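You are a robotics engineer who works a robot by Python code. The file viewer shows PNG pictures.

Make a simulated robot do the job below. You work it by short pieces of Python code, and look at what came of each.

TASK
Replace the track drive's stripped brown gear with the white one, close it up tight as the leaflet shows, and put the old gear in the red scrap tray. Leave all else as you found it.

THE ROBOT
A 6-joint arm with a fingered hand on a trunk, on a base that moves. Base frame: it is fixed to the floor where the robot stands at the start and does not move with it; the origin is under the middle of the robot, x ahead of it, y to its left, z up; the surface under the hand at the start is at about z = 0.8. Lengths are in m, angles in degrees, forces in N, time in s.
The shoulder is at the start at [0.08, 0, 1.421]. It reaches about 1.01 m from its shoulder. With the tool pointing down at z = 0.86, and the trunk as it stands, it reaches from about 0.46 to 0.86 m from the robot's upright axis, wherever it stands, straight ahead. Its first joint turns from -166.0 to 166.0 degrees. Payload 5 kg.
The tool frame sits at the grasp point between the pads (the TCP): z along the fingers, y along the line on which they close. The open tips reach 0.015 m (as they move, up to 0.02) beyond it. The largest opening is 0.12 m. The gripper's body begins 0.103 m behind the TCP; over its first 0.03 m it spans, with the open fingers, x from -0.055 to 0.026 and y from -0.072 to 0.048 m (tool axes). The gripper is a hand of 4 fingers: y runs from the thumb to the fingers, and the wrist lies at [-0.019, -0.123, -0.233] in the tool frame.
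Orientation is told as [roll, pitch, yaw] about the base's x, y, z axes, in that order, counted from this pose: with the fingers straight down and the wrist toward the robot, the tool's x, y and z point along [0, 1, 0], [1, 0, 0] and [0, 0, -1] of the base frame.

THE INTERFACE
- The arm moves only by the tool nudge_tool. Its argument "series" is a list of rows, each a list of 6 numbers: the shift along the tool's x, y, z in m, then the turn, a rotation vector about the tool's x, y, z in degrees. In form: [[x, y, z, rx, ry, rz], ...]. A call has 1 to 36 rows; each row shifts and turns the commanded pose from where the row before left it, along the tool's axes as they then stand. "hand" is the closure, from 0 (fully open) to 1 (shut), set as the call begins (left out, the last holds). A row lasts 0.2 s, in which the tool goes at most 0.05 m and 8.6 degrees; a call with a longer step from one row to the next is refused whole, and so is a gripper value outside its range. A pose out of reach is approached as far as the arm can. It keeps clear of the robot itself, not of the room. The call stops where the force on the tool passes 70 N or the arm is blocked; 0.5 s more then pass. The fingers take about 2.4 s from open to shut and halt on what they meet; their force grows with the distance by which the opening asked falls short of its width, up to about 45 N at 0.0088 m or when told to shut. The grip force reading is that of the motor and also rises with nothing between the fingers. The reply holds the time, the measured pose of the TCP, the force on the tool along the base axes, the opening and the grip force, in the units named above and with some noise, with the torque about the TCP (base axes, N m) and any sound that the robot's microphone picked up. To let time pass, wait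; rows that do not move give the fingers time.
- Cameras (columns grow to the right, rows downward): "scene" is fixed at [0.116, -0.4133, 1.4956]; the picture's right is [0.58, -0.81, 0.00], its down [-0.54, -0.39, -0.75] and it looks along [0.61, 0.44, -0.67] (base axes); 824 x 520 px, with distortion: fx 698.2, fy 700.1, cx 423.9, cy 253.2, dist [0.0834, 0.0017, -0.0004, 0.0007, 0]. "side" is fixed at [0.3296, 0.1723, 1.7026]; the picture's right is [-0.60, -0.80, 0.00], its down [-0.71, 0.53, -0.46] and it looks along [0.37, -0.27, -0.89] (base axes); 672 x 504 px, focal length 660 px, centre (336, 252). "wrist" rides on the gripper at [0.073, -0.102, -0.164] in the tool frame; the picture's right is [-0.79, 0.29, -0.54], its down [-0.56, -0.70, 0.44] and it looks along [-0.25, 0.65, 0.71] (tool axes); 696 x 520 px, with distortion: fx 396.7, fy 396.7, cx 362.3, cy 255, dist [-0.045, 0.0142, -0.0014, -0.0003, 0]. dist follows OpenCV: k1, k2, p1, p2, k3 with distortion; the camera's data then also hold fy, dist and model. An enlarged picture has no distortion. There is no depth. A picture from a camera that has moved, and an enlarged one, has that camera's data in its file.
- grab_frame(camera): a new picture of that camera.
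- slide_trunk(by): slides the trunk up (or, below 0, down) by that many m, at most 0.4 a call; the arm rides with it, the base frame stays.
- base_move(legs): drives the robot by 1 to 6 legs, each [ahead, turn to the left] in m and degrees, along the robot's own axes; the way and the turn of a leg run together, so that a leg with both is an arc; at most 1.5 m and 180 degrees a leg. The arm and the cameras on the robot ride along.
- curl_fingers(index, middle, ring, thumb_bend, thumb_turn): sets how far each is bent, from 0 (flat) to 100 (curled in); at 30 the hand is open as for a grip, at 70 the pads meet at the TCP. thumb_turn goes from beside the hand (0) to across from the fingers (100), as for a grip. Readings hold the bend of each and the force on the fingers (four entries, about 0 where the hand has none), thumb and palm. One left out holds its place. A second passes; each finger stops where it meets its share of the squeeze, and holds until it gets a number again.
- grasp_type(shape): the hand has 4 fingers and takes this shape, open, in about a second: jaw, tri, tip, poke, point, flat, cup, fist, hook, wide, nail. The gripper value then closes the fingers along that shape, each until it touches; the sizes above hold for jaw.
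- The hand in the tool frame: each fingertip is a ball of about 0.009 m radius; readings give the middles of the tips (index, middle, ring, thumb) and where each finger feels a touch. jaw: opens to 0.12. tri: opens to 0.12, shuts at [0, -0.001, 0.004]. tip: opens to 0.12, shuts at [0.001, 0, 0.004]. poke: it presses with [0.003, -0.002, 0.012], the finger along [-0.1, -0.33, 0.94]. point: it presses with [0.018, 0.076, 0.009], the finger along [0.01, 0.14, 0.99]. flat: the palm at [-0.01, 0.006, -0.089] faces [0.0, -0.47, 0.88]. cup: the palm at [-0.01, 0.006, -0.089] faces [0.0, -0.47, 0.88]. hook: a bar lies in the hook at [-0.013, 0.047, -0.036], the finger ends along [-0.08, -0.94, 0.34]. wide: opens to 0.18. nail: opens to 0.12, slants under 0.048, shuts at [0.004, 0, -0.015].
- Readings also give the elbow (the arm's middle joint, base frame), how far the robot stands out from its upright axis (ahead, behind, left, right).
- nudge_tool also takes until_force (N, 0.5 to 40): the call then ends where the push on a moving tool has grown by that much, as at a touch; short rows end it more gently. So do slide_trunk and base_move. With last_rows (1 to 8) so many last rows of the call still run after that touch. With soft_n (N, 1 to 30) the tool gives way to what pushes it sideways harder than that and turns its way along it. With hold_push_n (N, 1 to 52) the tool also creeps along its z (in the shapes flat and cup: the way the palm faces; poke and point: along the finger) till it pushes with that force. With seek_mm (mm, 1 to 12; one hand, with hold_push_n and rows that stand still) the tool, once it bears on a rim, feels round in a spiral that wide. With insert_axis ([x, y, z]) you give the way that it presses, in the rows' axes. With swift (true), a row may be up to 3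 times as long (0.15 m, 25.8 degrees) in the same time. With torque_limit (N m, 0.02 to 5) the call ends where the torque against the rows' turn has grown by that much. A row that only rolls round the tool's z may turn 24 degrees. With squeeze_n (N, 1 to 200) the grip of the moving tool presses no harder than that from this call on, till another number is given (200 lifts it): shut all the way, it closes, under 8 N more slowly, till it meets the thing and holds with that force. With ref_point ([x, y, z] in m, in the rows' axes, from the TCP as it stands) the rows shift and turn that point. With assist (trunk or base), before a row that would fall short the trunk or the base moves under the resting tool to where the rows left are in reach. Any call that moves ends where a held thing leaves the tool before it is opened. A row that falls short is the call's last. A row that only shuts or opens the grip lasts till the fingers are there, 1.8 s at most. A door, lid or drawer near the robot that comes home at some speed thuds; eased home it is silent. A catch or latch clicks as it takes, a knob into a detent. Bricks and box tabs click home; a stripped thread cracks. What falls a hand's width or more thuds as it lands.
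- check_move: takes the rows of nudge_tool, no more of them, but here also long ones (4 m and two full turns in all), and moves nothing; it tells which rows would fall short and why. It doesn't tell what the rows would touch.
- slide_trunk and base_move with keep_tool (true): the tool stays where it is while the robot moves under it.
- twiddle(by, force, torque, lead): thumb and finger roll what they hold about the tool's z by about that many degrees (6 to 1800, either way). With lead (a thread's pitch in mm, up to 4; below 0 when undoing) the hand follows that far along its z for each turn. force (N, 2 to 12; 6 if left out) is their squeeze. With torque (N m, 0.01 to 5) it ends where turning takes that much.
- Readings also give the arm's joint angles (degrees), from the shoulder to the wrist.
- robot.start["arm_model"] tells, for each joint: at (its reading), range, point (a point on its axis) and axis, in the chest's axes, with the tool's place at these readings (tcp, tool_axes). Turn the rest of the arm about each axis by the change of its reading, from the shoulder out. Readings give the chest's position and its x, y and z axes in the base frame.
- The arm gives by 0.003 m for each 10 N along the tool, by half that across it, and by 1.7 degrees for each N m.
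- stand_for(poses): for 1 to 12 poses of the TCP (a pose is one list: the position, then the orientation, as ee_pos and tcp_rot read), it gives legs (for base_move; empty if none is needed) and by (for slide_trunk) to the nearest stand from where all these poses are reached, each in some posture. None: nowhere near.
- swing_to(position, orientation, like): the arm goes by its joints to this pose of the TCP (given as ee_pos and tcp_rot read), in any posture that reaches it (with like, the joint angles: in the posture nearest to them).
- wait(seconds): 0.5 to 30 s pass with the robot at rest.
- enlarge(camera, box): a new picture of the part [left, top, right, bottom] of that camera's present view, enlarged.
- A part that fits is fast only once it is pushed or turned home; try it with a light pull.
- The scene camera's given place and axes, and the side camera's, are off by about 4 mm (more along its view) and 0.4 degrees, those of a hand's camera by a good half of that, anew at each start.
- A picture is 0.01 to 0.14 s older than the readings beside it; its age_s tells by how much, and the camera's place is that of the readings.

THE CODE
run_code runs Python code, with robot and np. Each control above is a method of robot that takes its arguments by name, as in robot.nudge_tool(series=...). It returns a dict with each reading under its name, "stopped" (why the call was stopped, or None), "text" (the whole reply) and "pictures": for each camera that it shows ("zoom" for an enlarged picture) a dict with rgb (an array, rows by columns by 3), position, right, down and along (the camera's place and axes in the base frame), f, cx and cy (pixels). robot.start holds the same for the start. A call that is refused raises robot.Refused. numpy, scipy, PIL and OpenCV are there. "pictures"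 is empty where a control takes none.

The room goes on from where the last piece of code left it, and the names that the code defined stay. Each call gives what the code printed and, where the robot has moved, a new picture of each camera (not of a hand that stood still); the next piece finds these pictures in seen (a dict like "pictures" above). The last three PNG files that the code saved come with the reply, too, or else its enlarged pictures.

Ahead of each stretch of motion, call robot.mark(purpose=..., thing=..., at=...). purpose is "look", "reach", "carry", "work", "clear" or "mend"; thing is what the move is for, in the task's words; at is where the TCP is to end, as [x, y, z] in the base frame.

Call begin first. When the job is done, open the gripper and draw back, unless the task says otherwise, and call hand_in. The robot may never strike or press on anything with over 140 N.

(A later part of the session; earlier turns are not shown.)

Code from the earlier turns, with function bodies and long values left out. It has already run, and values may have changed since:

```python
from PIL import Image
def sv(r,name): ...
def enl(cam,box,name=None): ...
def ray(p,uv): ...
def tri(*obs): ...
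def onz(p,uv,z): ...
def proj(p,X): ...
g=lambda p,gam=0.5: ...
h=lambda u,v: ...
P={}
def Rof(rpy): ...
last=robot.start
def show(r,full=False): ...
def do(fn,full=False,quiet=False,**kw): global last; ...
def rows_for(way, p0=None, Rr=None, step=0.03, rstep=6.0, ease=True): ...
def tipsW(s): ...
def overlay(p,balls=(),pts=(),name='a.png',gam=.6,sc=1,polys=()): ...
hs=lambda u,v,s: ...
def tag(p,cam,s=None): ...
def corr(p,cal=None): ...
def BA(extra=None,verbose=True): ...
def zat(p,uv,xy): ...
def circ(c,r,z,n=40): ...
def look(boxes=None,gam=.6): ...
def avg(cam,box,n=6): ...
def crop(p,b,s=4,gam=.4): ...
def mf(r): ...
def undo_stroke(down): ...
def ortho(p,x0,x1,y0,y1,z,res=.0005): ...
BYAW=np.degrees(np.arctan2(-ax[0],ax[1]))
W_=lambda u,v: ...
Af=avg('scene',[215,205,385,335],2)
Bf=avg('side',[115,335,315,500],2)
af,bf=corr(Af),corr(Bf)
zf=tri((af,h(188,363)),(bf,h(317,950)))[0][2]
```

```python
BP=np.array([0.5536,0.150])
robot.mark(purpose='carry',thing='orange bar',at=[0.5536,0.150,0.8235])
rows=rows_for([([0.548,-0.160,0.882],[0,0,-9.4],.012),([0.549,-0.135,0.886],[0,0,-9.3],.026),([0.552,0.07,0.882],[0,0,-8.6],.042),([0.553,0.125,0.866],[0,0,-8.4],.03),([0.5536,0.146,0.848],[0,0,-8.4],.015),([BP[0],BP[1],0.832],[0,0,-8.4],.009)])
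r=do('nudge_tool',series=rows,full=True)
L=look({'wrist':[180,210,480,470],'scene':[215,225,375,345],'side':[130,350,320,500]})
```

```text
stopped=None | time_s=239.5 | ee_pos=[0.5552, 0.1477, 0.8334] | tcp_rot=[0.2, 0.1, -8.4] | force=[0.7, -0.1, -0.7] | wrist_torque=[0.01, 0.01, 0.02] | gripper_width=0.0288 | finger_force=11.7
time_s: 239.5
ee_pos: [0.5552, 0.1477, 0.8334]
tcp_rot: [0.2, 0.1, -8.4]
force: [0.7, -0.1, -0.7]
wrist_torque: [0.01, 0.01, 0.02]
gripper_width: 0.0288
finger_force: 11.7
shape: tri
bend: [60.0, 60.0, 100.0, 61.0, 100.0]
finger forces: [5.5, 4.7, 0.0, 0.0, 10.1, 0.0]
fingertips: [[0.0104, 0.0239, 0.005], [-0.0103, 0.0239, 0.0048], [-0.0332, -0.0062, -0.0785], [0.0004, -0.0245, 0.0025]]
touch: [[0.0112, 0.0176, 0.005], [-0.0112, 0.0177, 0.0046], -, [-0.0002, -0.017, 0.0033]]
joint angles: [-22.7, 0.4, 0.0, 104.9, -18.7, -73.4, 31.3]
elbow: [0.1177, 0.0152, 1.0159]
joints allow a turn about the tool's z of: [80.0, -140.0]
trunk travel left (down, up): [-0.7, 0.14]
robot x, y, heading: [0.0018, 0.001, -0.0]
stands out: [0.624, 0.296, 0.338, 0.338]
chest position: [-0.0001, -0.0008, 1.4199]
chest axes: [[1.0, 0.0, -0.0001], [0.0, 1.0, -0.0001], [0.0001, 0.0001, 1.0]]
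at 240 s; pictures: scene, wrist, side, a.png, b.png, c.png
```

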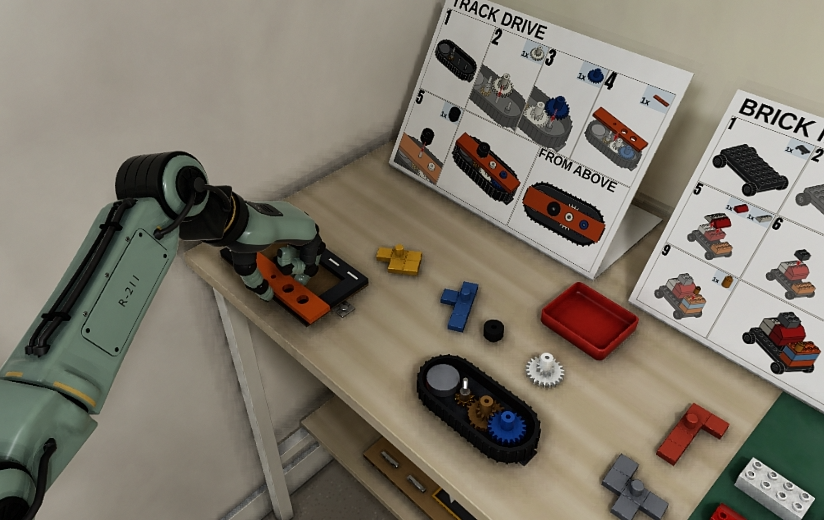

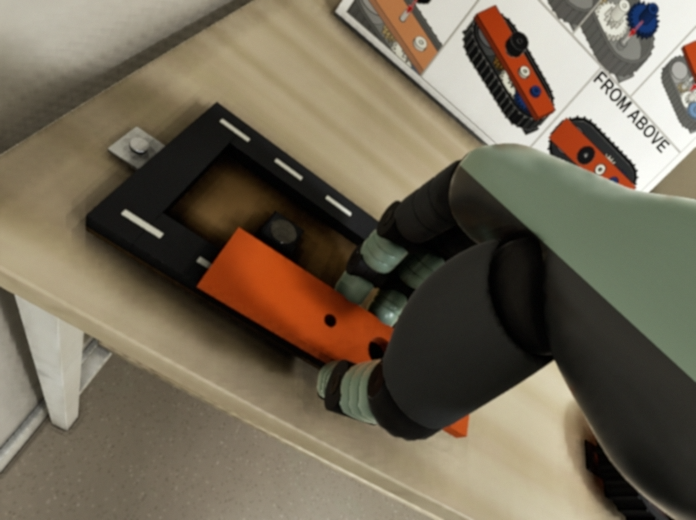

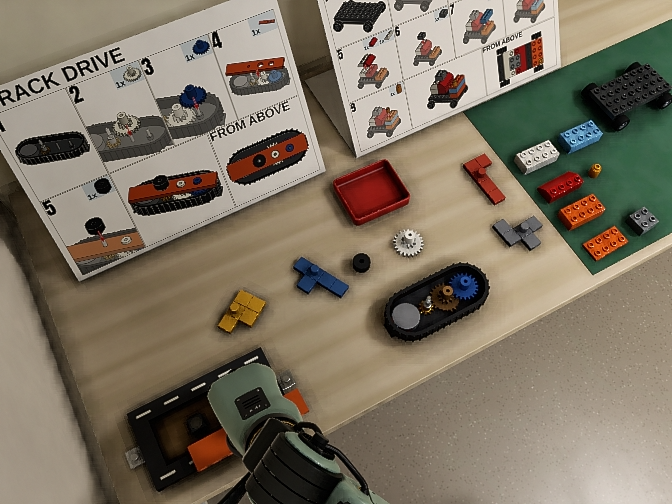

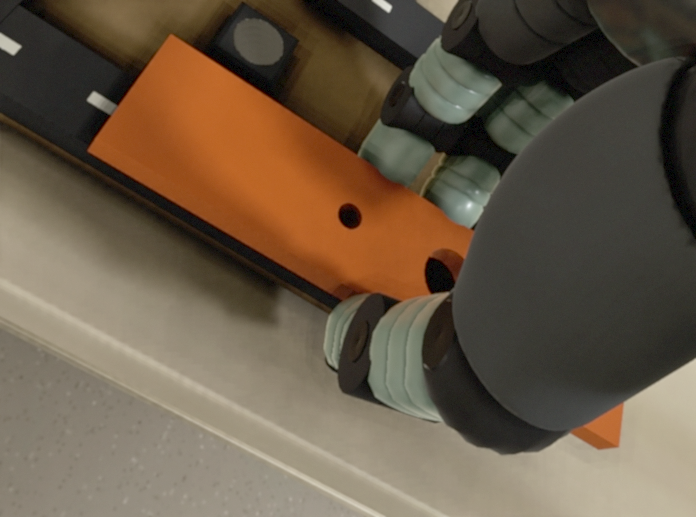

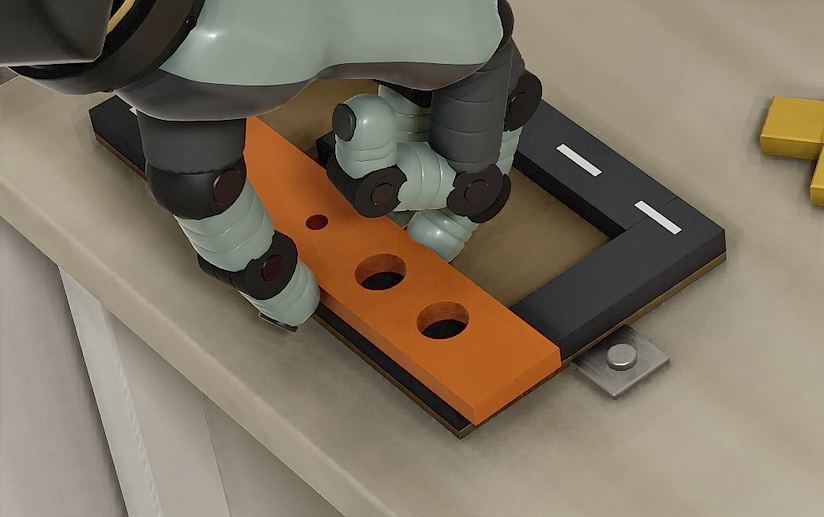

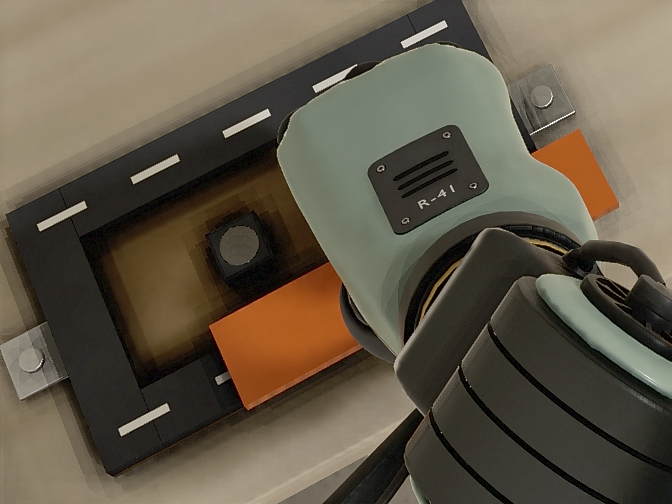

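```python
r=do('nudge_tool',series=[[0,-.0005,.002,0,0,0]]*3+[[0,0,.002,0,0,0]]*5,until_force=2,full=True)
stBarPark={k:last[k] for k in ['ee_pos','tcp_rot','fingertips']}
robot.mark(purpose='clear',thing='orange bar',at=[0.5536,0.148,0.87])
r=do('nudge_tool',series=[[0]*6],hand=0.64)
A6=avg('scene',[440,370,540,455],4);B6=avg('side',[410,262,495,330],4)
overlay(corr(A6),pts=[P[k] for k in ('brown','blue','stud')],name='b.png',gam=.55,sc=2)
overlay(corr(B6),pts=[P[k] for k in ('brown','blue','stud')],name='c.png',gam=.55,sc=2)
```

```text
stopped=stopped in row 8: the force on the tool changed by as much as was asked; the commanded pose now lies on the row's line, as far along as the tool got | time_s=241.6 | ee_pos=[0.5523, 0.1488, 0.8232] | tcp_rot=[0.2, 0.1, -8.4] | force=[0.8, 0.3, 0.1] | wrist_torque=[-0.03, 0.01, 0.01] | gripper_width=0.0288 | finger_force=12.2
time_s: 241.6
ee_pos: [0.5523, 0.1488, 0.8232]
tcp_rot: [0.2, 0.1, -8.4]
force: [0.8, 0.3, 0.1]
wrist_torque: [-0.03, 0.01, 0.01]
gripper_width: 0.0288
finger_force: 12.2
shape: tri
bend: [60.0, 60.0, 100.0, 61.0, 100.0]
finger forces: [5.6, 4.9, 0.0, 0.0, 10.4, 0.0]
fingertips: [[0.0104, 0.0239, 0.005], [-0.0103, 0.0239, 0.0048], [-0.0332, -0.0062, -0.0785], [0.0004, -0.0245, 0.0025]]
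touch: [[0.011, 0.017, 0.0055], [-0.0109, 0.0189, 0.0052], -, [0.0, -0.017, 0.0031]]
joint angles: [-22.9, 0.0, 0.0, 103.5, -19.0, -71.7, 32.2]
elbow: [0.1151, 0.0159, 1.0135]
joints allow a turn about the tool's z of: [80.0, -150.0]
trunk travel left (down, up): [-0.7, 0.14]
robot x, y, heading: [0.0018, 0.001, -0.0]
stands out: [0.622, 0.296, 0.338, 0.338]
chest position: [-0.0003, -0.0009, 1.4199]
chest axes: [[1.0, 0.0, 0.0], [0.0, 1.0, 0.0], [0.0, 0.0, 1.0]]
stopped in row 8: the force on the tool changed by as much as was asked; the commanded pose now lies on the row's line, as far along as the tool got
stopped=None | time_s=242.9 | ee_pos=[0.5523, 0.1488, 0.823] | tcp_rot=[0.2, 0.1, -8.4] | force=[0.5, 0.0, 0.3] | wrist_torque=[0.03, 0.01, -0.04] | gripper_width=0.0427 | finger_force=0.0
at 243 s; pictures: scene, wrist, side, b.png, c.png
```

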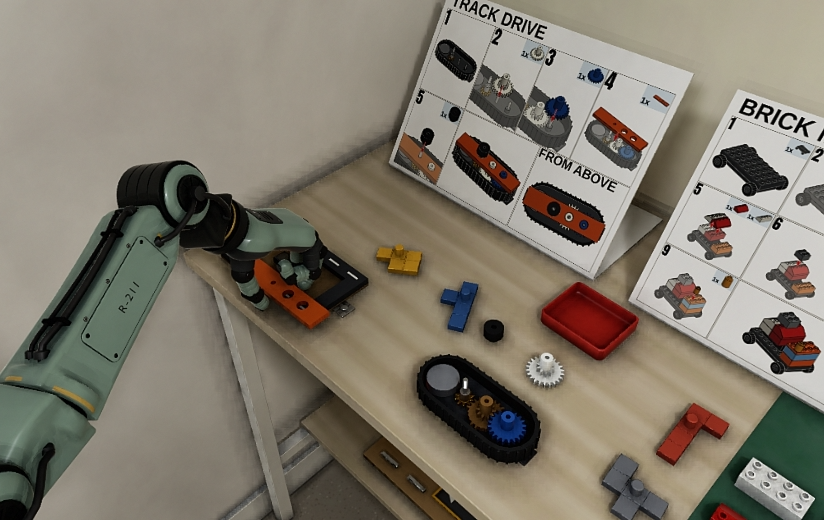

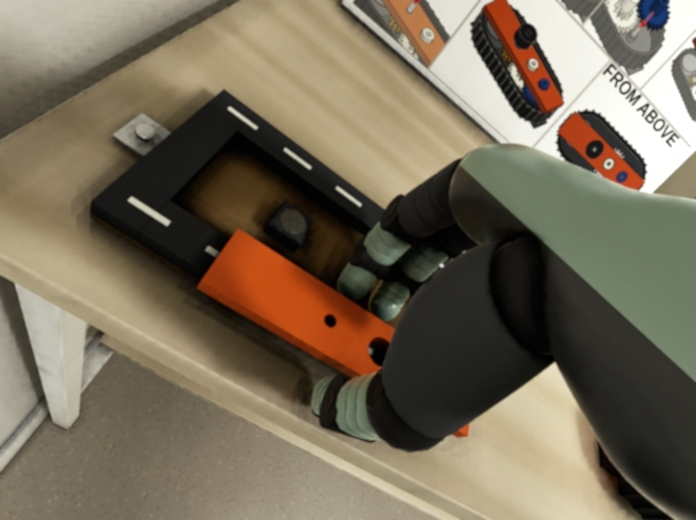

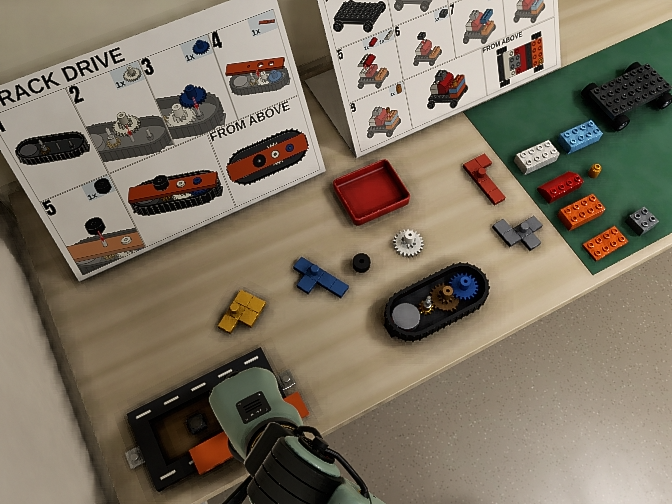

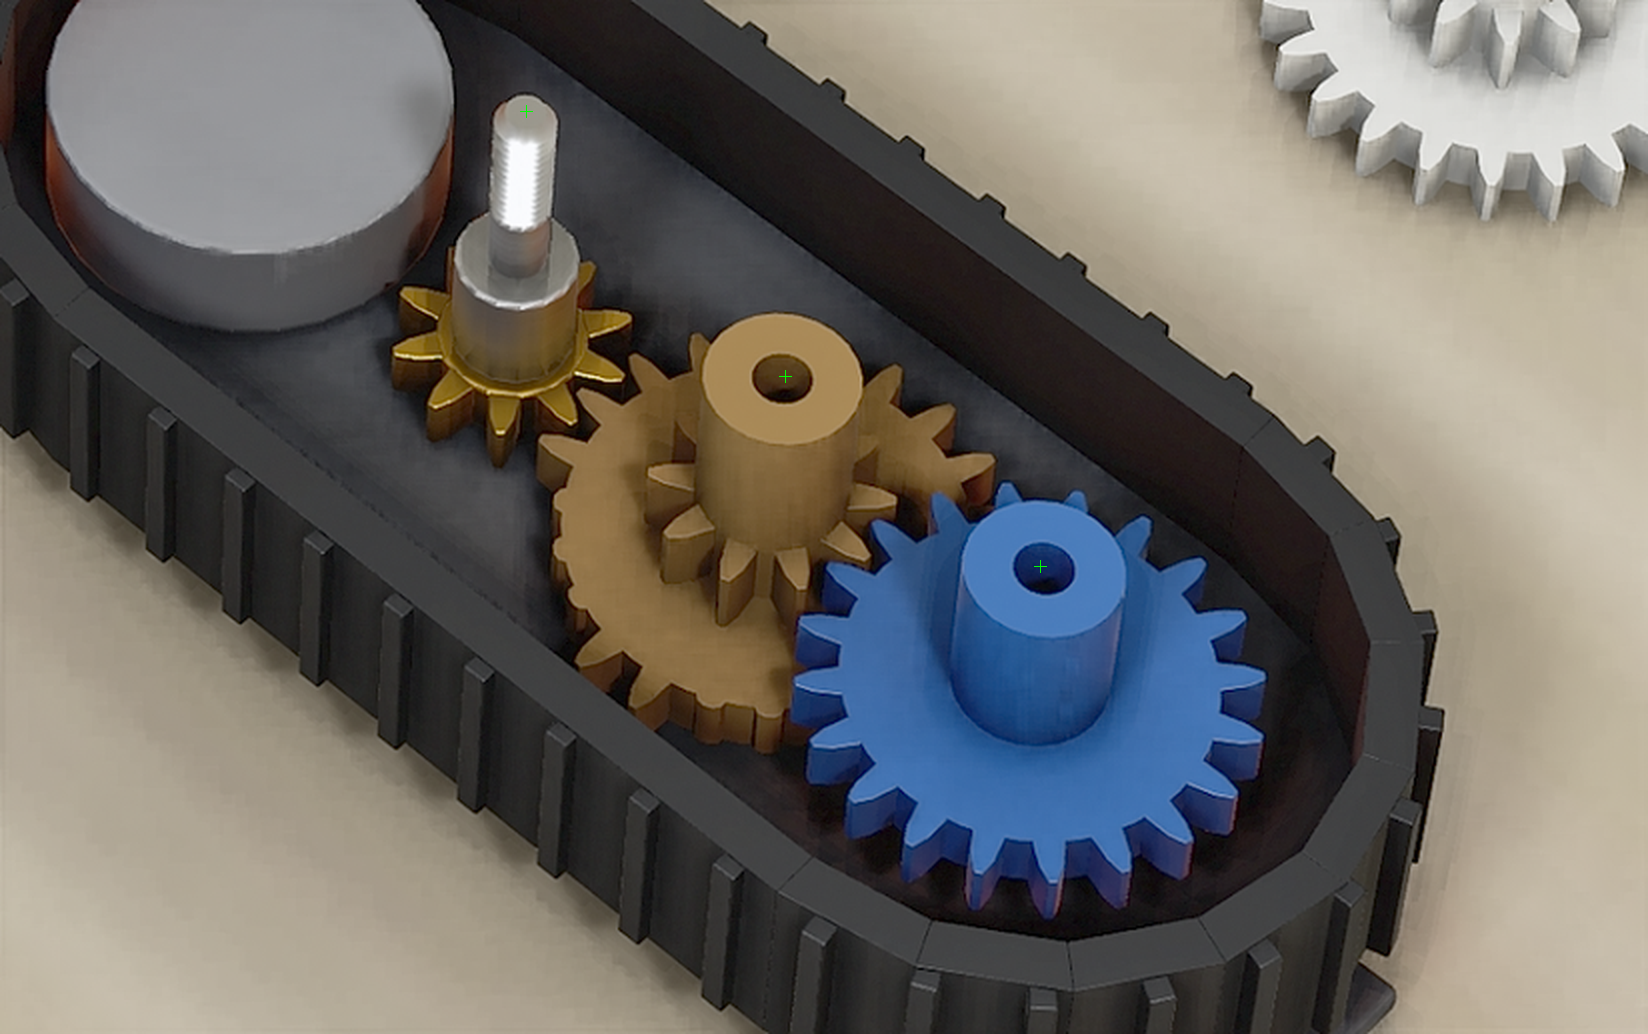

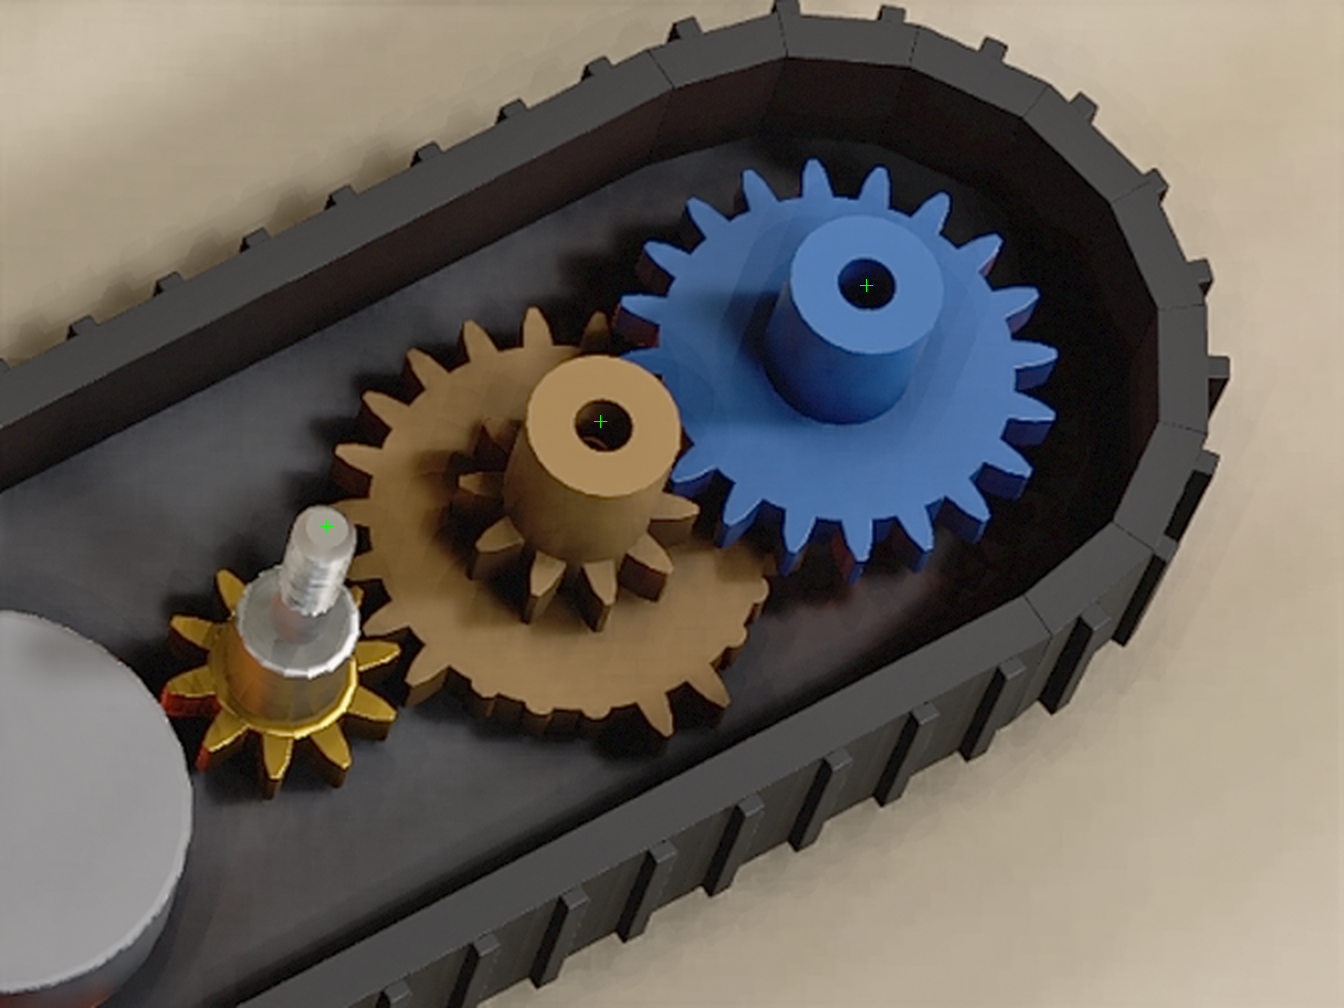

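```python
a6,b6=corr(A6),corr(B6)
blue=tri((a6,h(1044,568)),(b6,h(866,283)))[0];brown=tri((a6,h(782,378)),(b6,h(604,425)))[0];print(blue,brown,tri((a6,h(526,111)),(b6,h(326,526))))
print('blue wheel top',zat(a6,h(1035,680),blue[:2]), 'tooth',tri((a6,h(1050,878)),(b6,h(1057,355))),tri((a6,h(1050,878)),(b6,h(1055,416))),tri((a6,h(1050,878)),(b6,h(1033,473))))
print('brown tooth',tri((a6,h(578,658)),(b6,h(668,731))),tri((a6,h(632,700)),(b6,h(728,704))))
print('brown pinion',tri((a6,h(722,592)),(b6,h(664,568))),tri((a6,h(665,537)),(b6,h(608,602))))
nB=np.array([np.cos(np.radians(BYAW)),np.sin(np.radians(BYAW)),0]);sB=np.array([-nB[1],nB[0],0])
tb=blue-0.0015*nB
r=do('nudge_tool',series=rows_for([([0.5523,0.1488,0.838],None,.008),([0.552,0.140,0.862],None,.025)]))
robot.mark(purpose='reach',thing='blue gear',at=[float(tb[0]),float(tb[1]),0.843])
rows=rows_for([([0.551,0.10,0.882],[0,0,BYAW],.04),([0.543,-0.16,0.892],[0,0,BYAW],.045),([tb[0],tb[1]+.012,0.884],[0,0,BYAW],.025),([tb[0],tb[1],0.866],[0,0,BYAW],.008)])
r=do('nudge_tool',series=rows,hand=0.84,full=True)
L=look({'wrist':[280,280,420,410],'scene':[460,370,550,450],'side':[425,255,505,325]})
```

```text
[ 0.5417 -0.2168  0.8441] [ 0.5454 -0.1864  0.8443] (array([ 0.5506, -0.1543,  0.8543]), [3.243637900207666e-05, 3.2436379002189224e-05])
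blue wheel top [ 0.542  -0.2172  0.8268] tooth (array([ 0.5255, -0.2311,  0.8304]), [0.002934115337108888, 0.0029341153371090353]) (array([ 0.524 , -0.2294,  0.8278]), [3.3445266755598255e-06, 3.3445266755562887e-06]) (array([ 0.5241, -0.2273,  0.8232]), [0.0026132415397700686, 0.002613241539770146])
brown tooth (array([ 0.5229, -0.1798,  0.8208]), [2.693827072736222e-05, 2.693827072745977e-05]) (array([ 0.5217, -0.1864,  0.821 ]), [0.00014722592580922408, 0.0001472259258091322])
brown pinion (array([ 0.5345, -0.1885,  0.8257]), [0.0005863358755957972, 0.0005863358755959004]) (array([ 0.5351, -0.1814,  0.8274]), [0.00014660633385318425, 0.00014660633385316912])
stopped=None | time_s=244.1 | ee_pos=[0.552, 0.1414, 0.8607] | tcp_rot=[0.3, 0.0, -8.4] | force=[0.0, -0.1, 0.5] | wrist_torque=[-0.01, -0.03, 0.0] | gripper_width=0.0426 | finger_force=0.1
stopped=None | time_s=247.0 | ee_pos=[0.5411, -0.2176, 0.8684] | tcp_rot=[-0.4, 0.1, -8.2] | force=[0.1, -0.2, 0.3] | wrist_torque=[0.01, 0.0, -0.01] | gripper_width=0.0194 | finger_force=0.0
time_s: 247.0
ee_pos: [0.5411, -0.2176, 0.8684]
tcp_rot: [-0.4, 0.1, -8.2]
force: [0.1, -0.2, 0.3]
wrist_torque: [0.01, 0.0, -0.01]
gripper_width: 0.0194
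finger_force: 0.0
shape: tri
bend: [63.0, 64.0, 95.0, 64.0, 100.0]
finger forces: [0.0, 0.0, 0.1, 0.0, 0.1, 0.1]
fingertips: [[0.0115, 0.0189, 0.005], [-0.0115, 0.0172, 0.0046], [-0.0326, -0.0079, -0.0663], [0.0004, -0.0202, 0.0028]]
joint angles: [32.8, 4.5, 0.0, 106.2, 14.6, -76.6, -23.7]
elbow: [0.1406, -0.0389, 1.0168]
joints allow a turn about the tool's z of: [110.0, -90.0]
trunk travel left (down, up): [-0.7, 0.14]
robot x, y, heading: [0.0018, 0.001, -0.0]
stands out: [0.607, 0.296, 0.338, 0.338]
chest position: [-0.0001, -0.0012, 1.4199]
chest axes: [[1.0, 0.0, -0.0002], [0.0, 1.0, 0.0003], [0.0002, -0.0003, 1.0]]
at 247 s; pictures: scene, wrist, side, a.png, b.png, c.png
```

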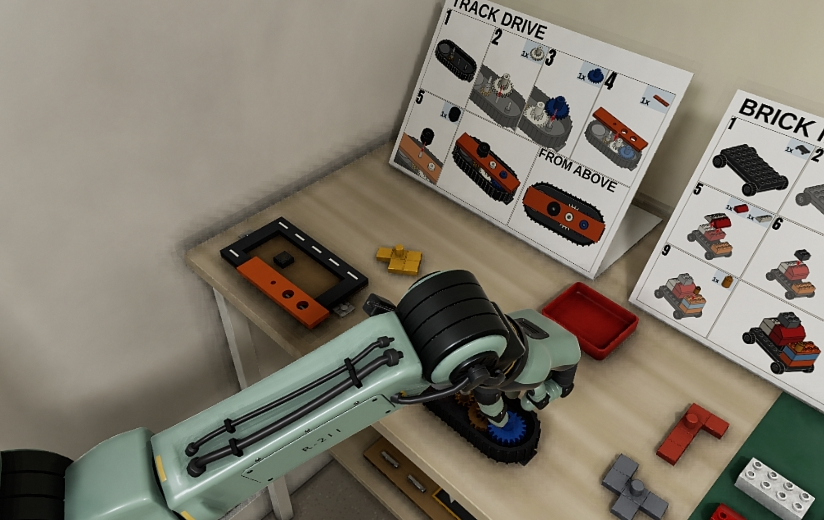

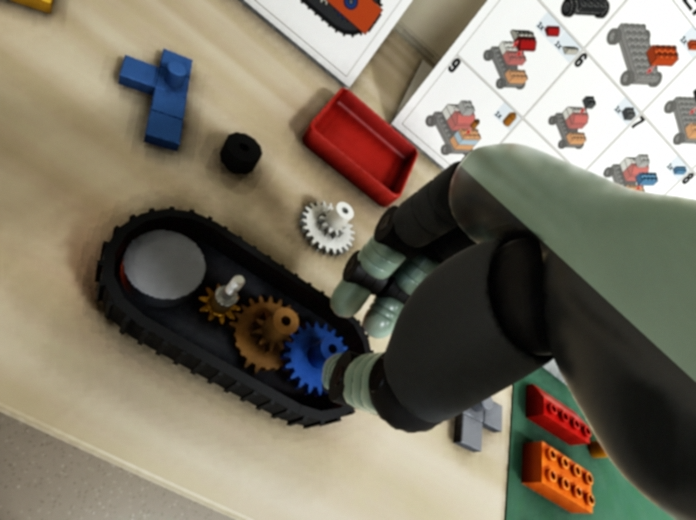

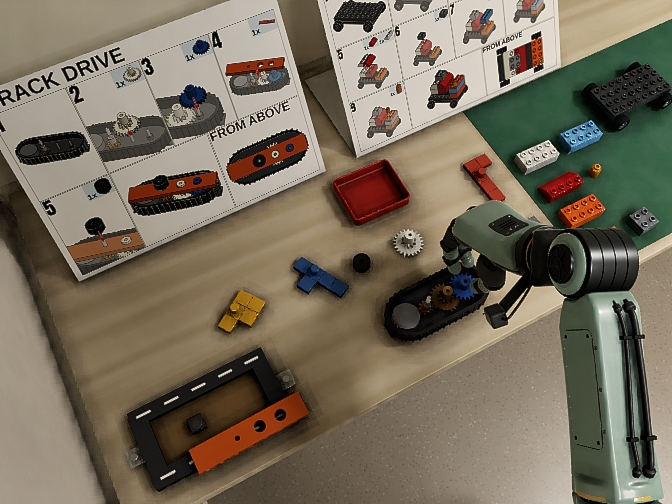

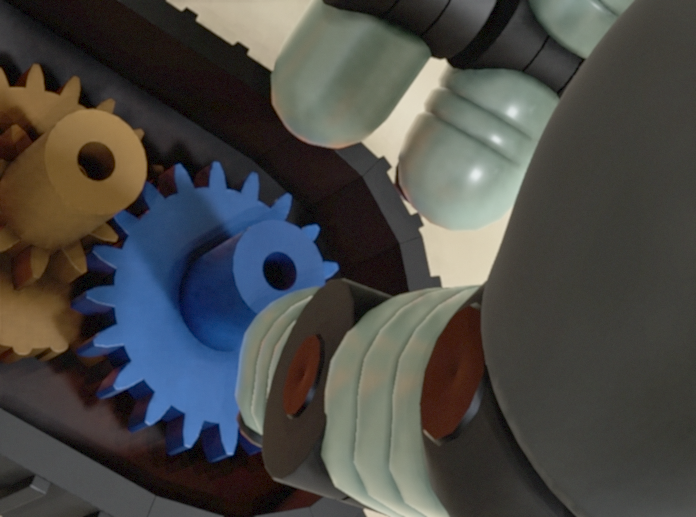

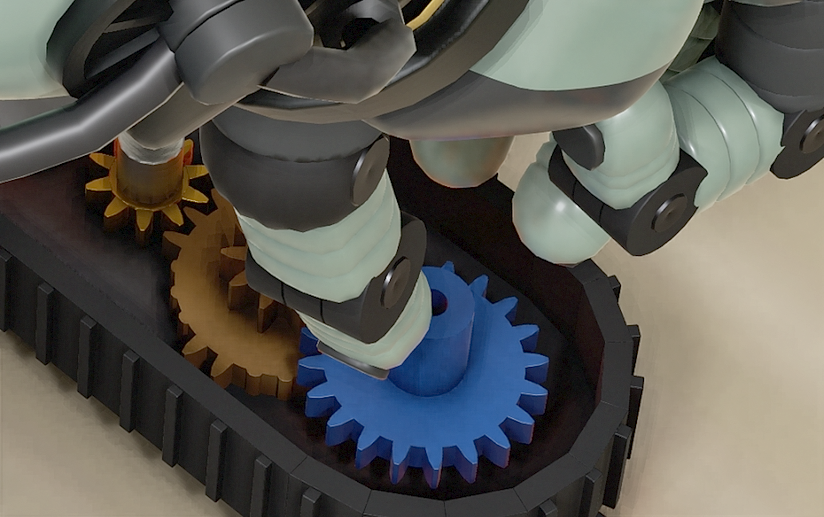

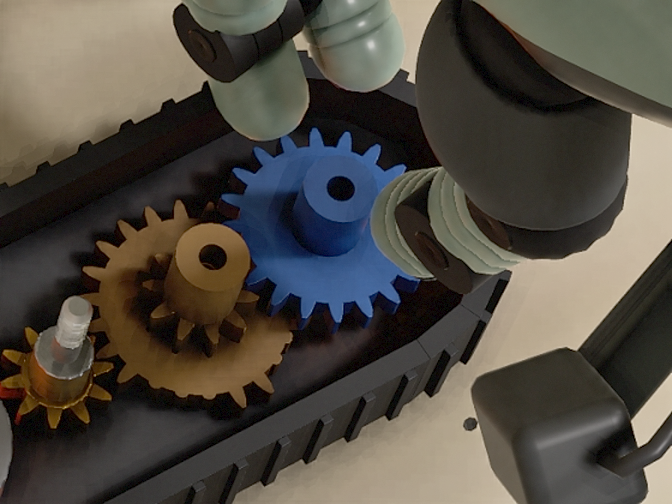

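```python
w=corr(L['wrist']);Xb=onz(w,(280,270),blue[2]);print(Xb,Xb-blue,onz(w,(96,160),brown[2])-brown)
Rc=Rof(last['tcp_rot']);print('hub in tool',Rc.T@(Xb-np.array(last['ee_pos'])))
```

```text
[ 0.542  -0.2167  0.8441] [0.0002 0.     0.    ] [0.0003 0.0003 0.    ]
hub in tool [0.0011 0.0008 0.0243]
at 247 s; pictures: none, as the robot has not moved
```

```python
r=do('nudge_tool',series=[[0.0002,-0.0002,.005,0,0,0]]*3+[[0,0,.002,0,0,0]]*5,until_force=2.5,full=True)
```

```text
stopped=None | time_s=249.0 | ee_pos=[0.5407, -0.2175, 0.8443] | tcp_rot=[-0.4, 0.1, -8.2] | force=[-0.6, -0.7, -0.4] | wrist_torque=[0.0, 0.01, 0.01] | gripper_width=0.0194 | finger_force=0.0
time_s: 249.0
ee_pos: [0.5407, -0.2175, 0.8443]
tcp_rot: [-0.4, 0.1, -8.2]
force: [-0.6, -0.7, -0.4]
wrist_torque: [0.0, 0.01, 0.01]
gripper_width: 0.0194
finger_force: 0.0
shape: tri
bend: [63.0, 64.0, 95.0, 64.0, 100.0]
finger forces: [0.1, 0.0, 0.0, 0.0, 0.0, 0.1]
fingertips: [[0.0115, 0.0189, 0.005], [-0.0115, 0.0172, 0.0046], [-0.0326, -0.0079, -0.0663], [0.0004, -0.0202, 0.0028]]
joint angles: [32.8, 3.5, 0.0, 103.1, 14.8, -72.7, -24.7]
elbow: [0.1339, -0.0347, 1.0173]
joints allow a turn about the tool's z of: [120.0, -100.0]
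trunk travel left (down, up): [-0.7, 0.14]
robot x, y, heading: [0.0018, 0.001, -0.0]
stands out: [0.606, 0.296, 0.338, 0.338]
chest position: [-0.0002, -0.001, 1.4199]
chest axes: [[1.0, 0.0, -0.0001], [0.0, 1.0, 0.0001], [0.0001, -0.0001, 1.0]]
at 249 s; pictures: scene, wrist, side
```

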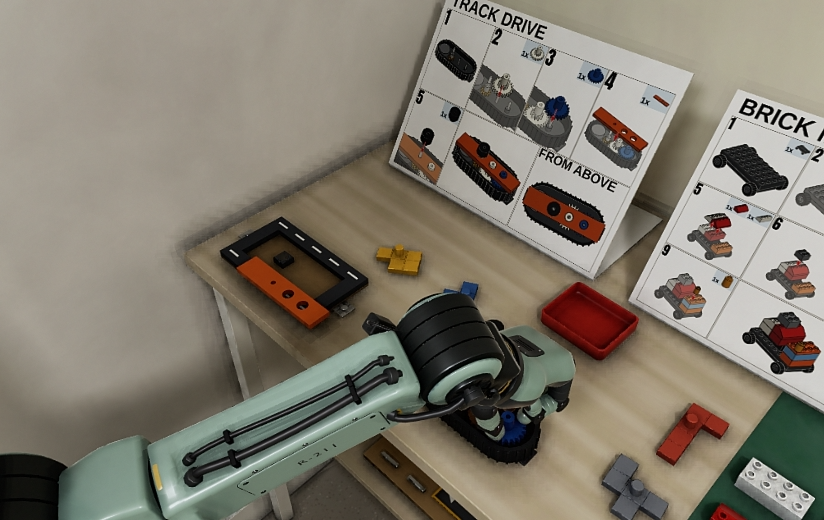

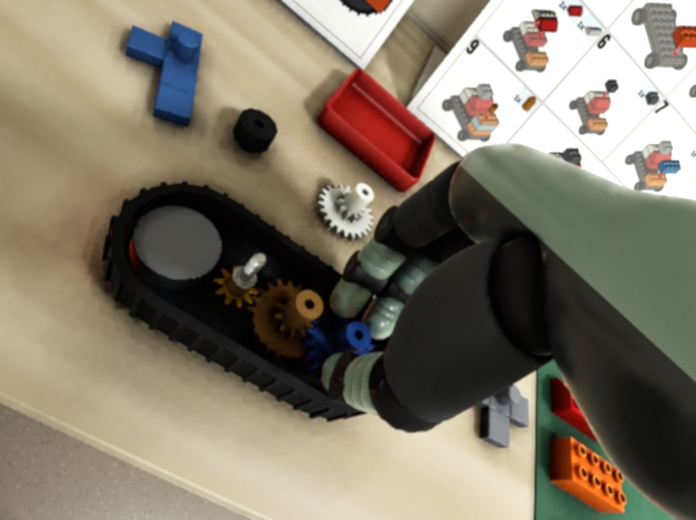

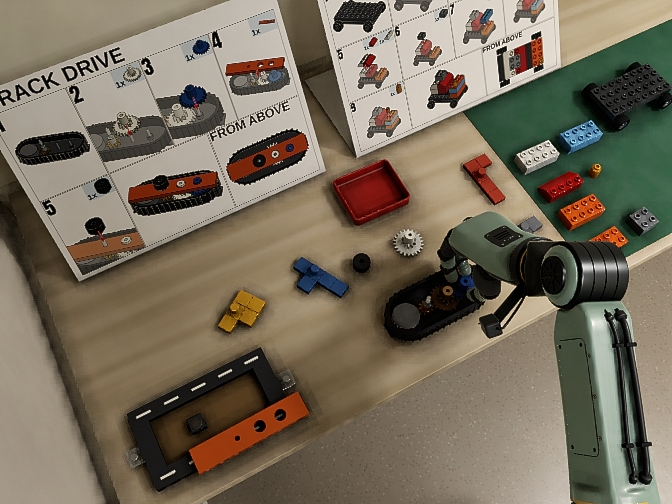

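```python
r=do('nudge_tool',series=[[0.0003,0,.0008,0,0,0]]*2,until_force=2.0)
print(r['finger forces'],r.get('touch'))
r=do('nudge_tool',series=[[0]*6],hand=1,squeeze_n=8,full=True)
stBlueGrip={k:last[k] for k in ['ee_pos','tcp_rot','fingertips']}
L=look({'wrist':[280,280,420,410],'scene':[460,370,550,450],'side':[425,255,505,325]})
```

```text
stopped=None | time_s=249.7 | ee_pos=[0.5408, -0.2172, 0.8418] | tcp_rot=[-0.4, 0.1, -8.2] | force=[0.2, -0.6, -0.2] | wrist_torque=[0.02, 0.01, 0.0] | gripper_width=0.0194 | finger_force=0.1
[0.0, 0.1, 0.0, 0.0, 0.0, 0.1] None
stopped=None | time_s=250.7 | ee_pos=[0.5405, -0.2165, 0.8435] | tcp_rot=[-0.5, 0.0, -8.3] | force=[1.9, 0.7, 0.5] | wrist_torque=[-0.01, -0.04, -0.01] | gripper_width=0.0078 | finger_force=6.4
time_s: 250.7
ee_pos: [0.5405, -0.2165, 0.8435]
tcp_rot: [-0.5, 0.0, -8.3]
force: [1.9, 0.7, 0.5]
mean force: [0.13, -0.24, 0.35]
wrist_torque: [-0.01, -0.04, -0.01]
gripper_width: 0.0078
finger_force: 6.4
shape: tri
bend: [66.0, 69.0, 95.0, 66.0, 100.0]
finger forces: [0.9, 1.5, 0.0, 0.0, 0.0, 0.1]
fingertips: [[0.0126, 0.0128, 0.0049], [-0.0112, 0.0094, 0.0051], [-0.0326, -0.0079, -0.0663], [0.0005, -0.0175, 0.0041]]
touch: [[0.0096, 0.0142, 0.0151], [-0.008, 0.0065, 0.0076], -, -]
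joint angles: [32.8, 3.5, 0.0, 102.9, 14.8, -72.4, -24.8]
elbow: [0.1366, -0.0365, 1.0182]
joints allow a turn about the tool's z of: [120.0, -100.0]
trunk travel left (down, up): [-0.7, 0.14]
robot x, y, heading: [0.0018, 0.001, -0.0]
stands out: [0.599, 0.296, 0.338, 0.338]
chest position: [0.0, -0.0011, 1.4199]
chest axes: [[1.0, 0.0, -0.0002], [0.0, 1.0, 0.0001], [0.0002, -0.0001, 1.0]]
at 251 s; pictures: scene, wrist, side, a.png, b.png, c.png
```

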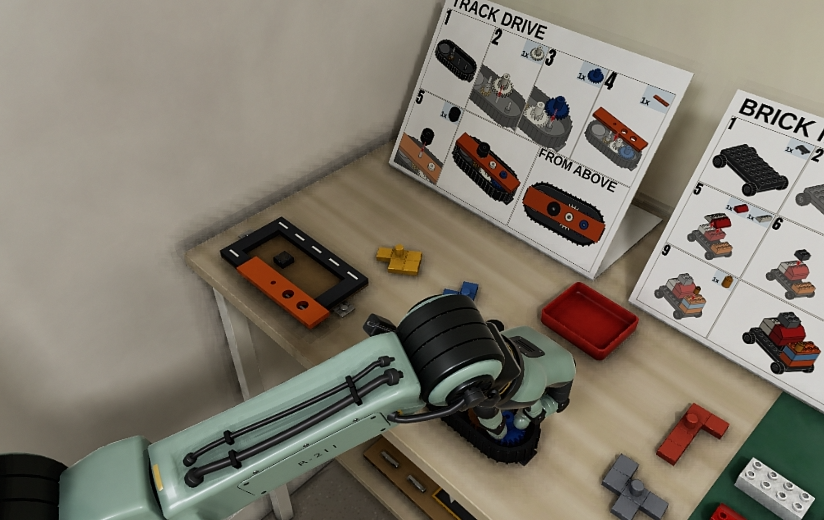

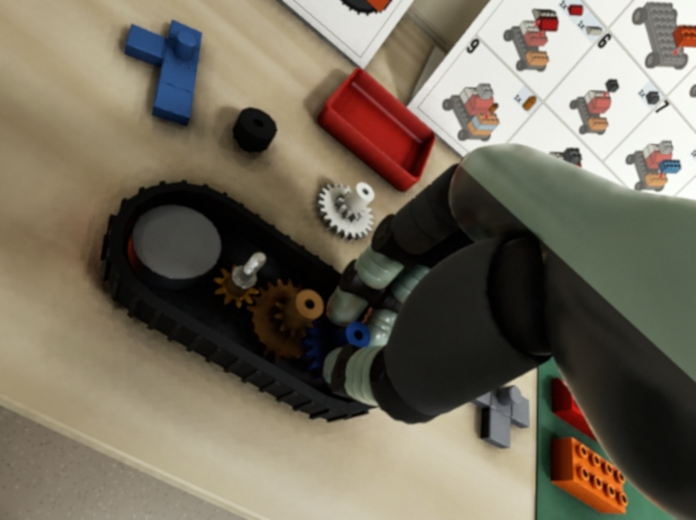

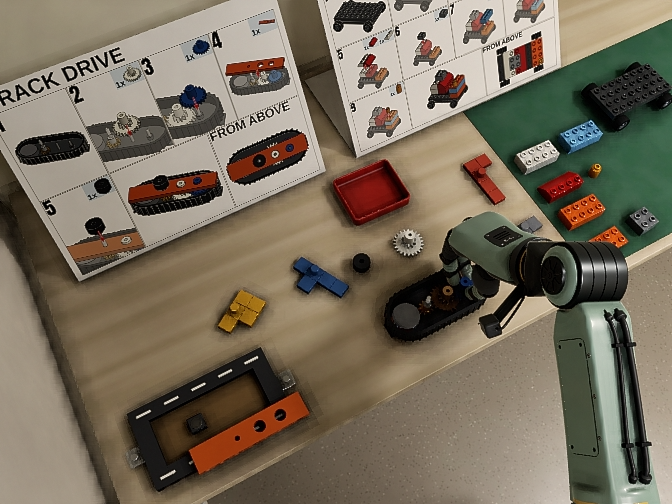

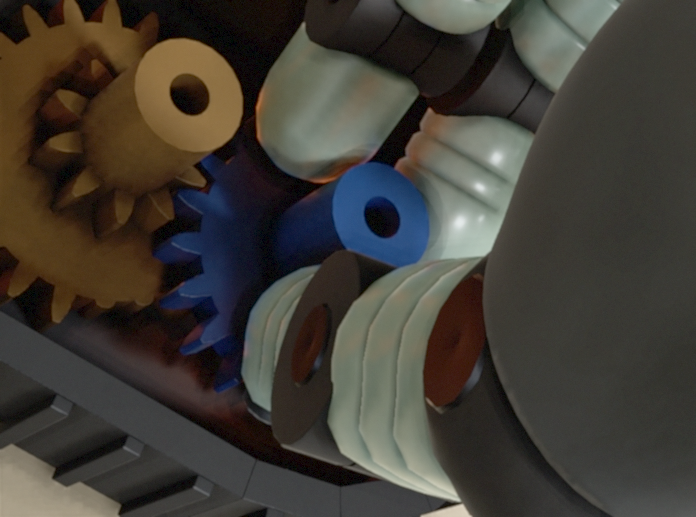

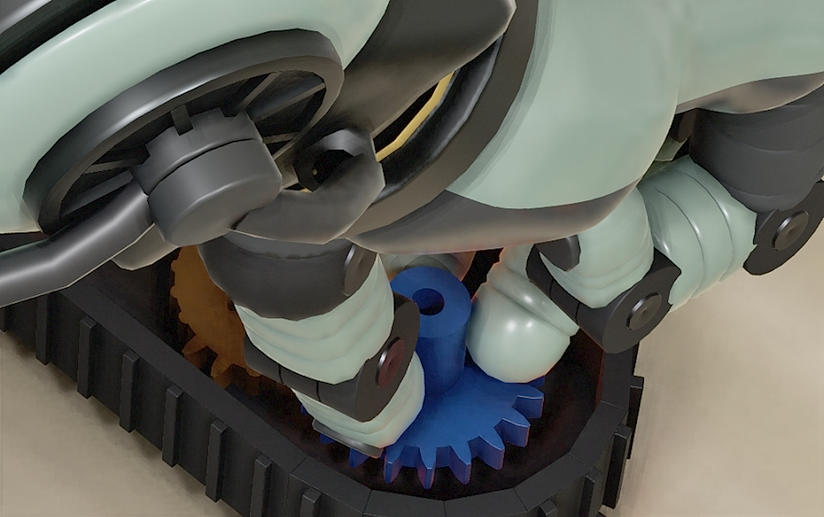

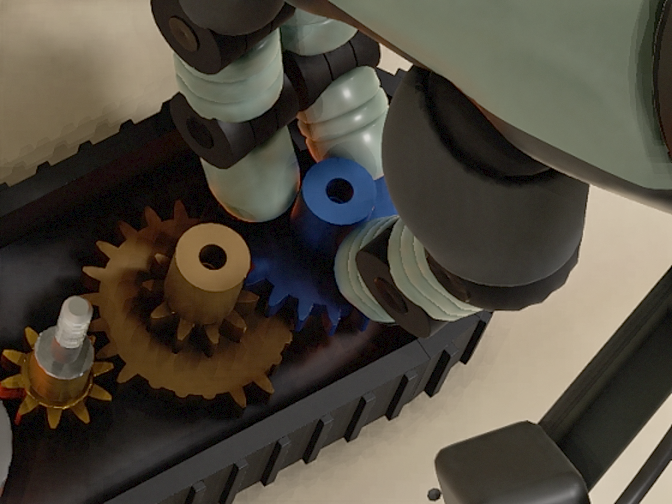

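```python
r=do('nudge_tool',series=[[0,0.0005,-.0012,0,0,0]]+[[0]*6]*3,hand=1,squeeze_n=9,full=True)
L=look({'wrist':[280,280,420,410],'scene':[460,370,550,450],'side':[425,255,505,325]})
```

```text
stopped=None | time_s=252.1 | ee_pos=[0.5415, -0.2159, 0.8425] | tcp_rot=[-0.5, 0.1, -8.3] | force=[-1.0, -1.5, -0.1] | wrist_torque=[-0.03, 0.03, -0.02] | gripper_width=0.0048 | finger_force=9.4
time_s: 252.1
ee_pos: [0.5415, -0.2159, 0.8425]
tcp_rot: [-0.5, 0.1, -8.3]
force: [-1.0, -1.5, -0.1]
mean force: [-0.64, -1.06, -0.4]
wrist_torque: [-0.03, 0.03, -0.02]
gripper_width: 0.0048
finger_force: 9.4
shape: tri
bend: [69.0, 70.0, 100.0, 67.0, 100.0]
finger forces: [4.3, 5.1, 0.0, 0.0, 8.3, 0.0]
fingertips: [[0.0104, 0.0104, 0.0054], [-0.0118, 0.009, 0.0039], [-0.033, -0.0056, -0.0778], [0.0, -0.0144, 0.0031]]
touch: [[0.0059, 0.0071, 0.0055], [-0.0053, 0.0058, 0.0052], -, [0.0009, -0.0069, 0.0037]]
joint angles: [32.7, 3.6, 0.0, 103.0, 14.7, -72.6, -24.7]
elbow: [0.1366, -0.0365, 1.0182]
joints allow a turn about the tool's z of: [120.0, -100.0]
trunk travel left (down, up): [-0.7, 0.14]
robot x, y, heading: [0.0018, 0.001, -0.0]
stands out: [0.599, 0.296, 0.338, 0.338]
chest position: [-0.0004, -0.0012, 1.4199]
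chest axes: [[1.0, -0.0001, 0.0001], [0.0001, 1.0, 0.0002], [-0.0001, -0.0002, 1.0]]
at 252 s; pictures: scene, wrist, side, a.png, b.png, c.png
```

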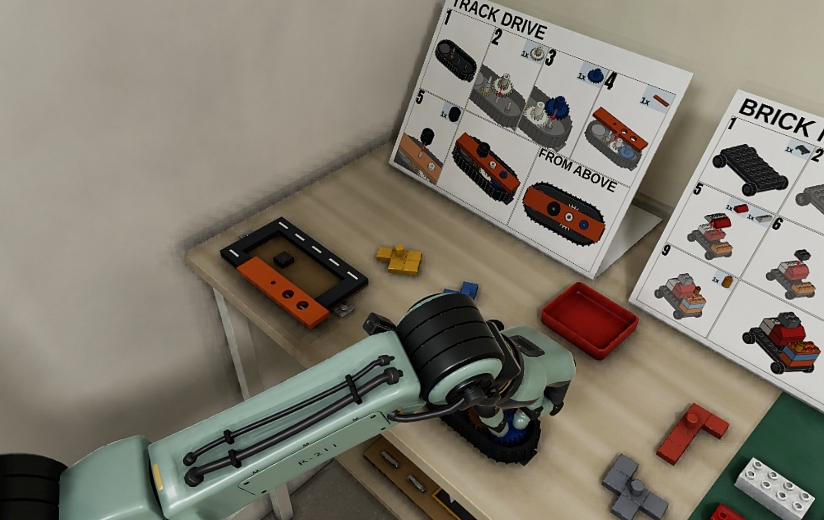

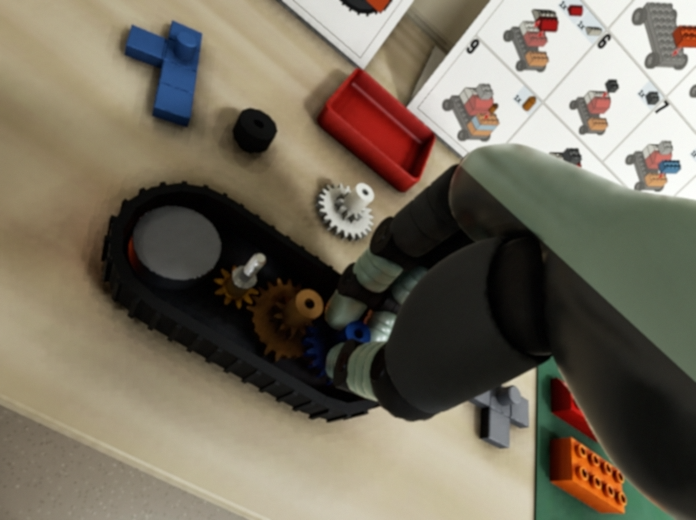

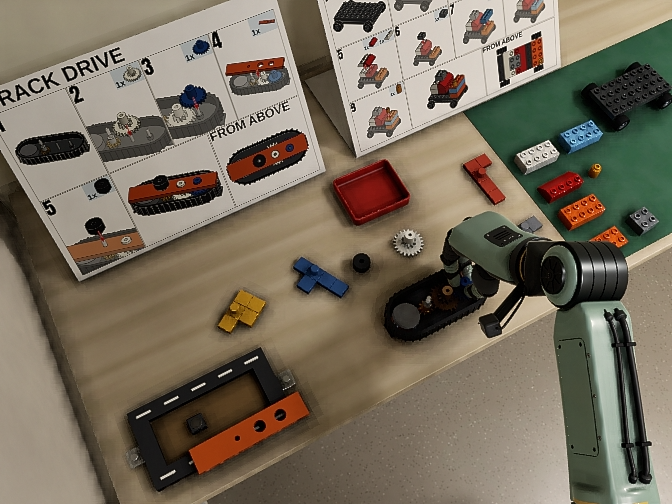

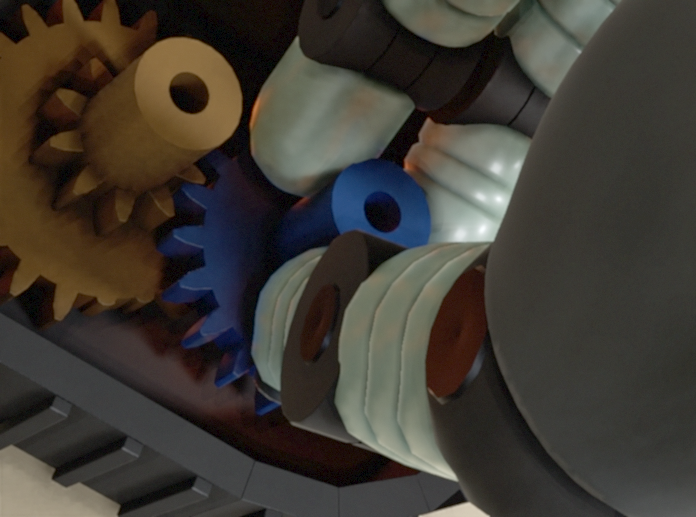

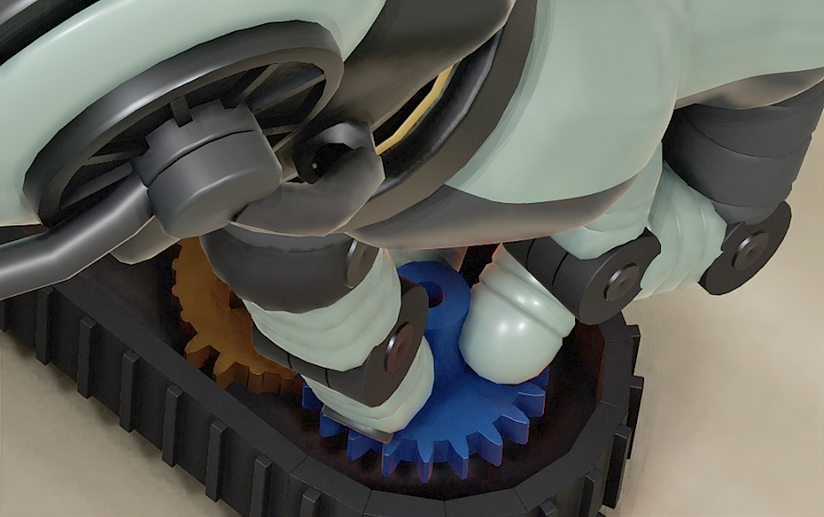

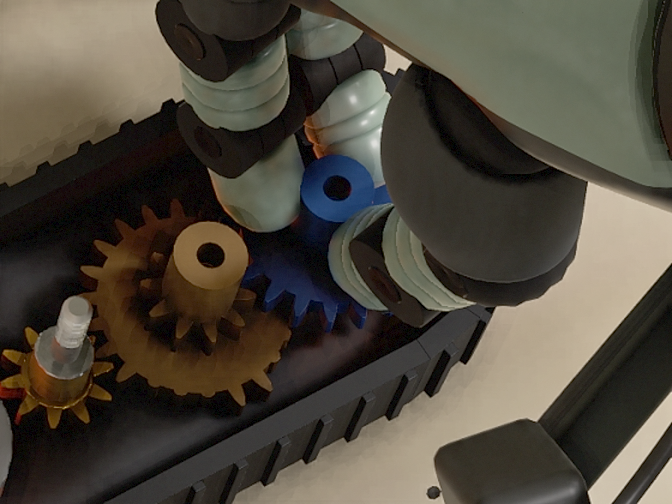

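```python
stBlueGrip={k:last[k] for k in ['ee_pos','tcp_rot','fingertips']};LB0=L
robot.mark(purpose='carry',thing='blue gear',at=[0.645,-0.29,0.822])
r=do('nudge_tool',series=[[-0.0004,-0.0002,-.002,0,0,0]]*2+[[0,0,-.003,0,0,0]]*4+[[0,0,-.005,0,0,0]]*4,until_force=4,full=True)
L=look({'wrist':[270,280,420,420],'scene':[460,360,560,450],'side':[425,245,510,325]})
```

```text
stopped=None | time_s=254.5 | ee_pos=[0.5396, -0.2176, 0.8802] | tcp_rot=[-0.5, 0.0, -8.3] | force=[0.8, 0.4, -0.5] | wrist_torque=[0.01, 0.0, 0.02] | gripper_width=0.0042 | finger_force=9.1
time_s: 254.5
ee_pos: [0.5396, -0.2176, 0.8802]
tcp_rot: [-0.5, 0.0, -8.3]
force: [0.8, 0.4, -0.5]
wrist_torque: [0.01, 0.0, 0.02]
gripper_width: 0.0042
finger_force: 9.1
shape: tri
bend: [69.0, 70.0, 100.0, 68.0, 100.0]
finger forces: [4.9, 4.8, 0.0, 0.0, 7.7, 0.1]
fingertips: [[0.0126, 0.0094, 0.0051], [-0.0118, 0.009, 0.0039], [-0.033, -0.0056, -0.0778], [0.0002, -0.0125, 0.0031]]
touch: [[0.0061, 0.0069, 0.0048], [-0.0054, 0.0066, 0.0044], -, [0.0021, -0.0054, 0.0041]]
joint angles: [32.9, 4.7, 0.0, 107.9, 14.5, -78.4, -23.3]
elbow: [0.1388, -0.0364, 1.0189]
joints allow a turn about the tool's z of: [110.0, -80.0]
trunk travel left (down, up): [-0.7, 0.14]
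robot x, y, heading: [0.0018, 0.001, -0.0]
stands out: [0.598, 0.296, 0.338, 0.338]
chest position: [-0.0002, -0.001, 1.4199]
chest axes: [[1.0, 0.0, 0.0], [0.0, 1.0, 0.0001], [0.0, -0.0001, 1.0]]
at 255 s; pictures: scene, wrist, side, a.png, b.png, c.png
```

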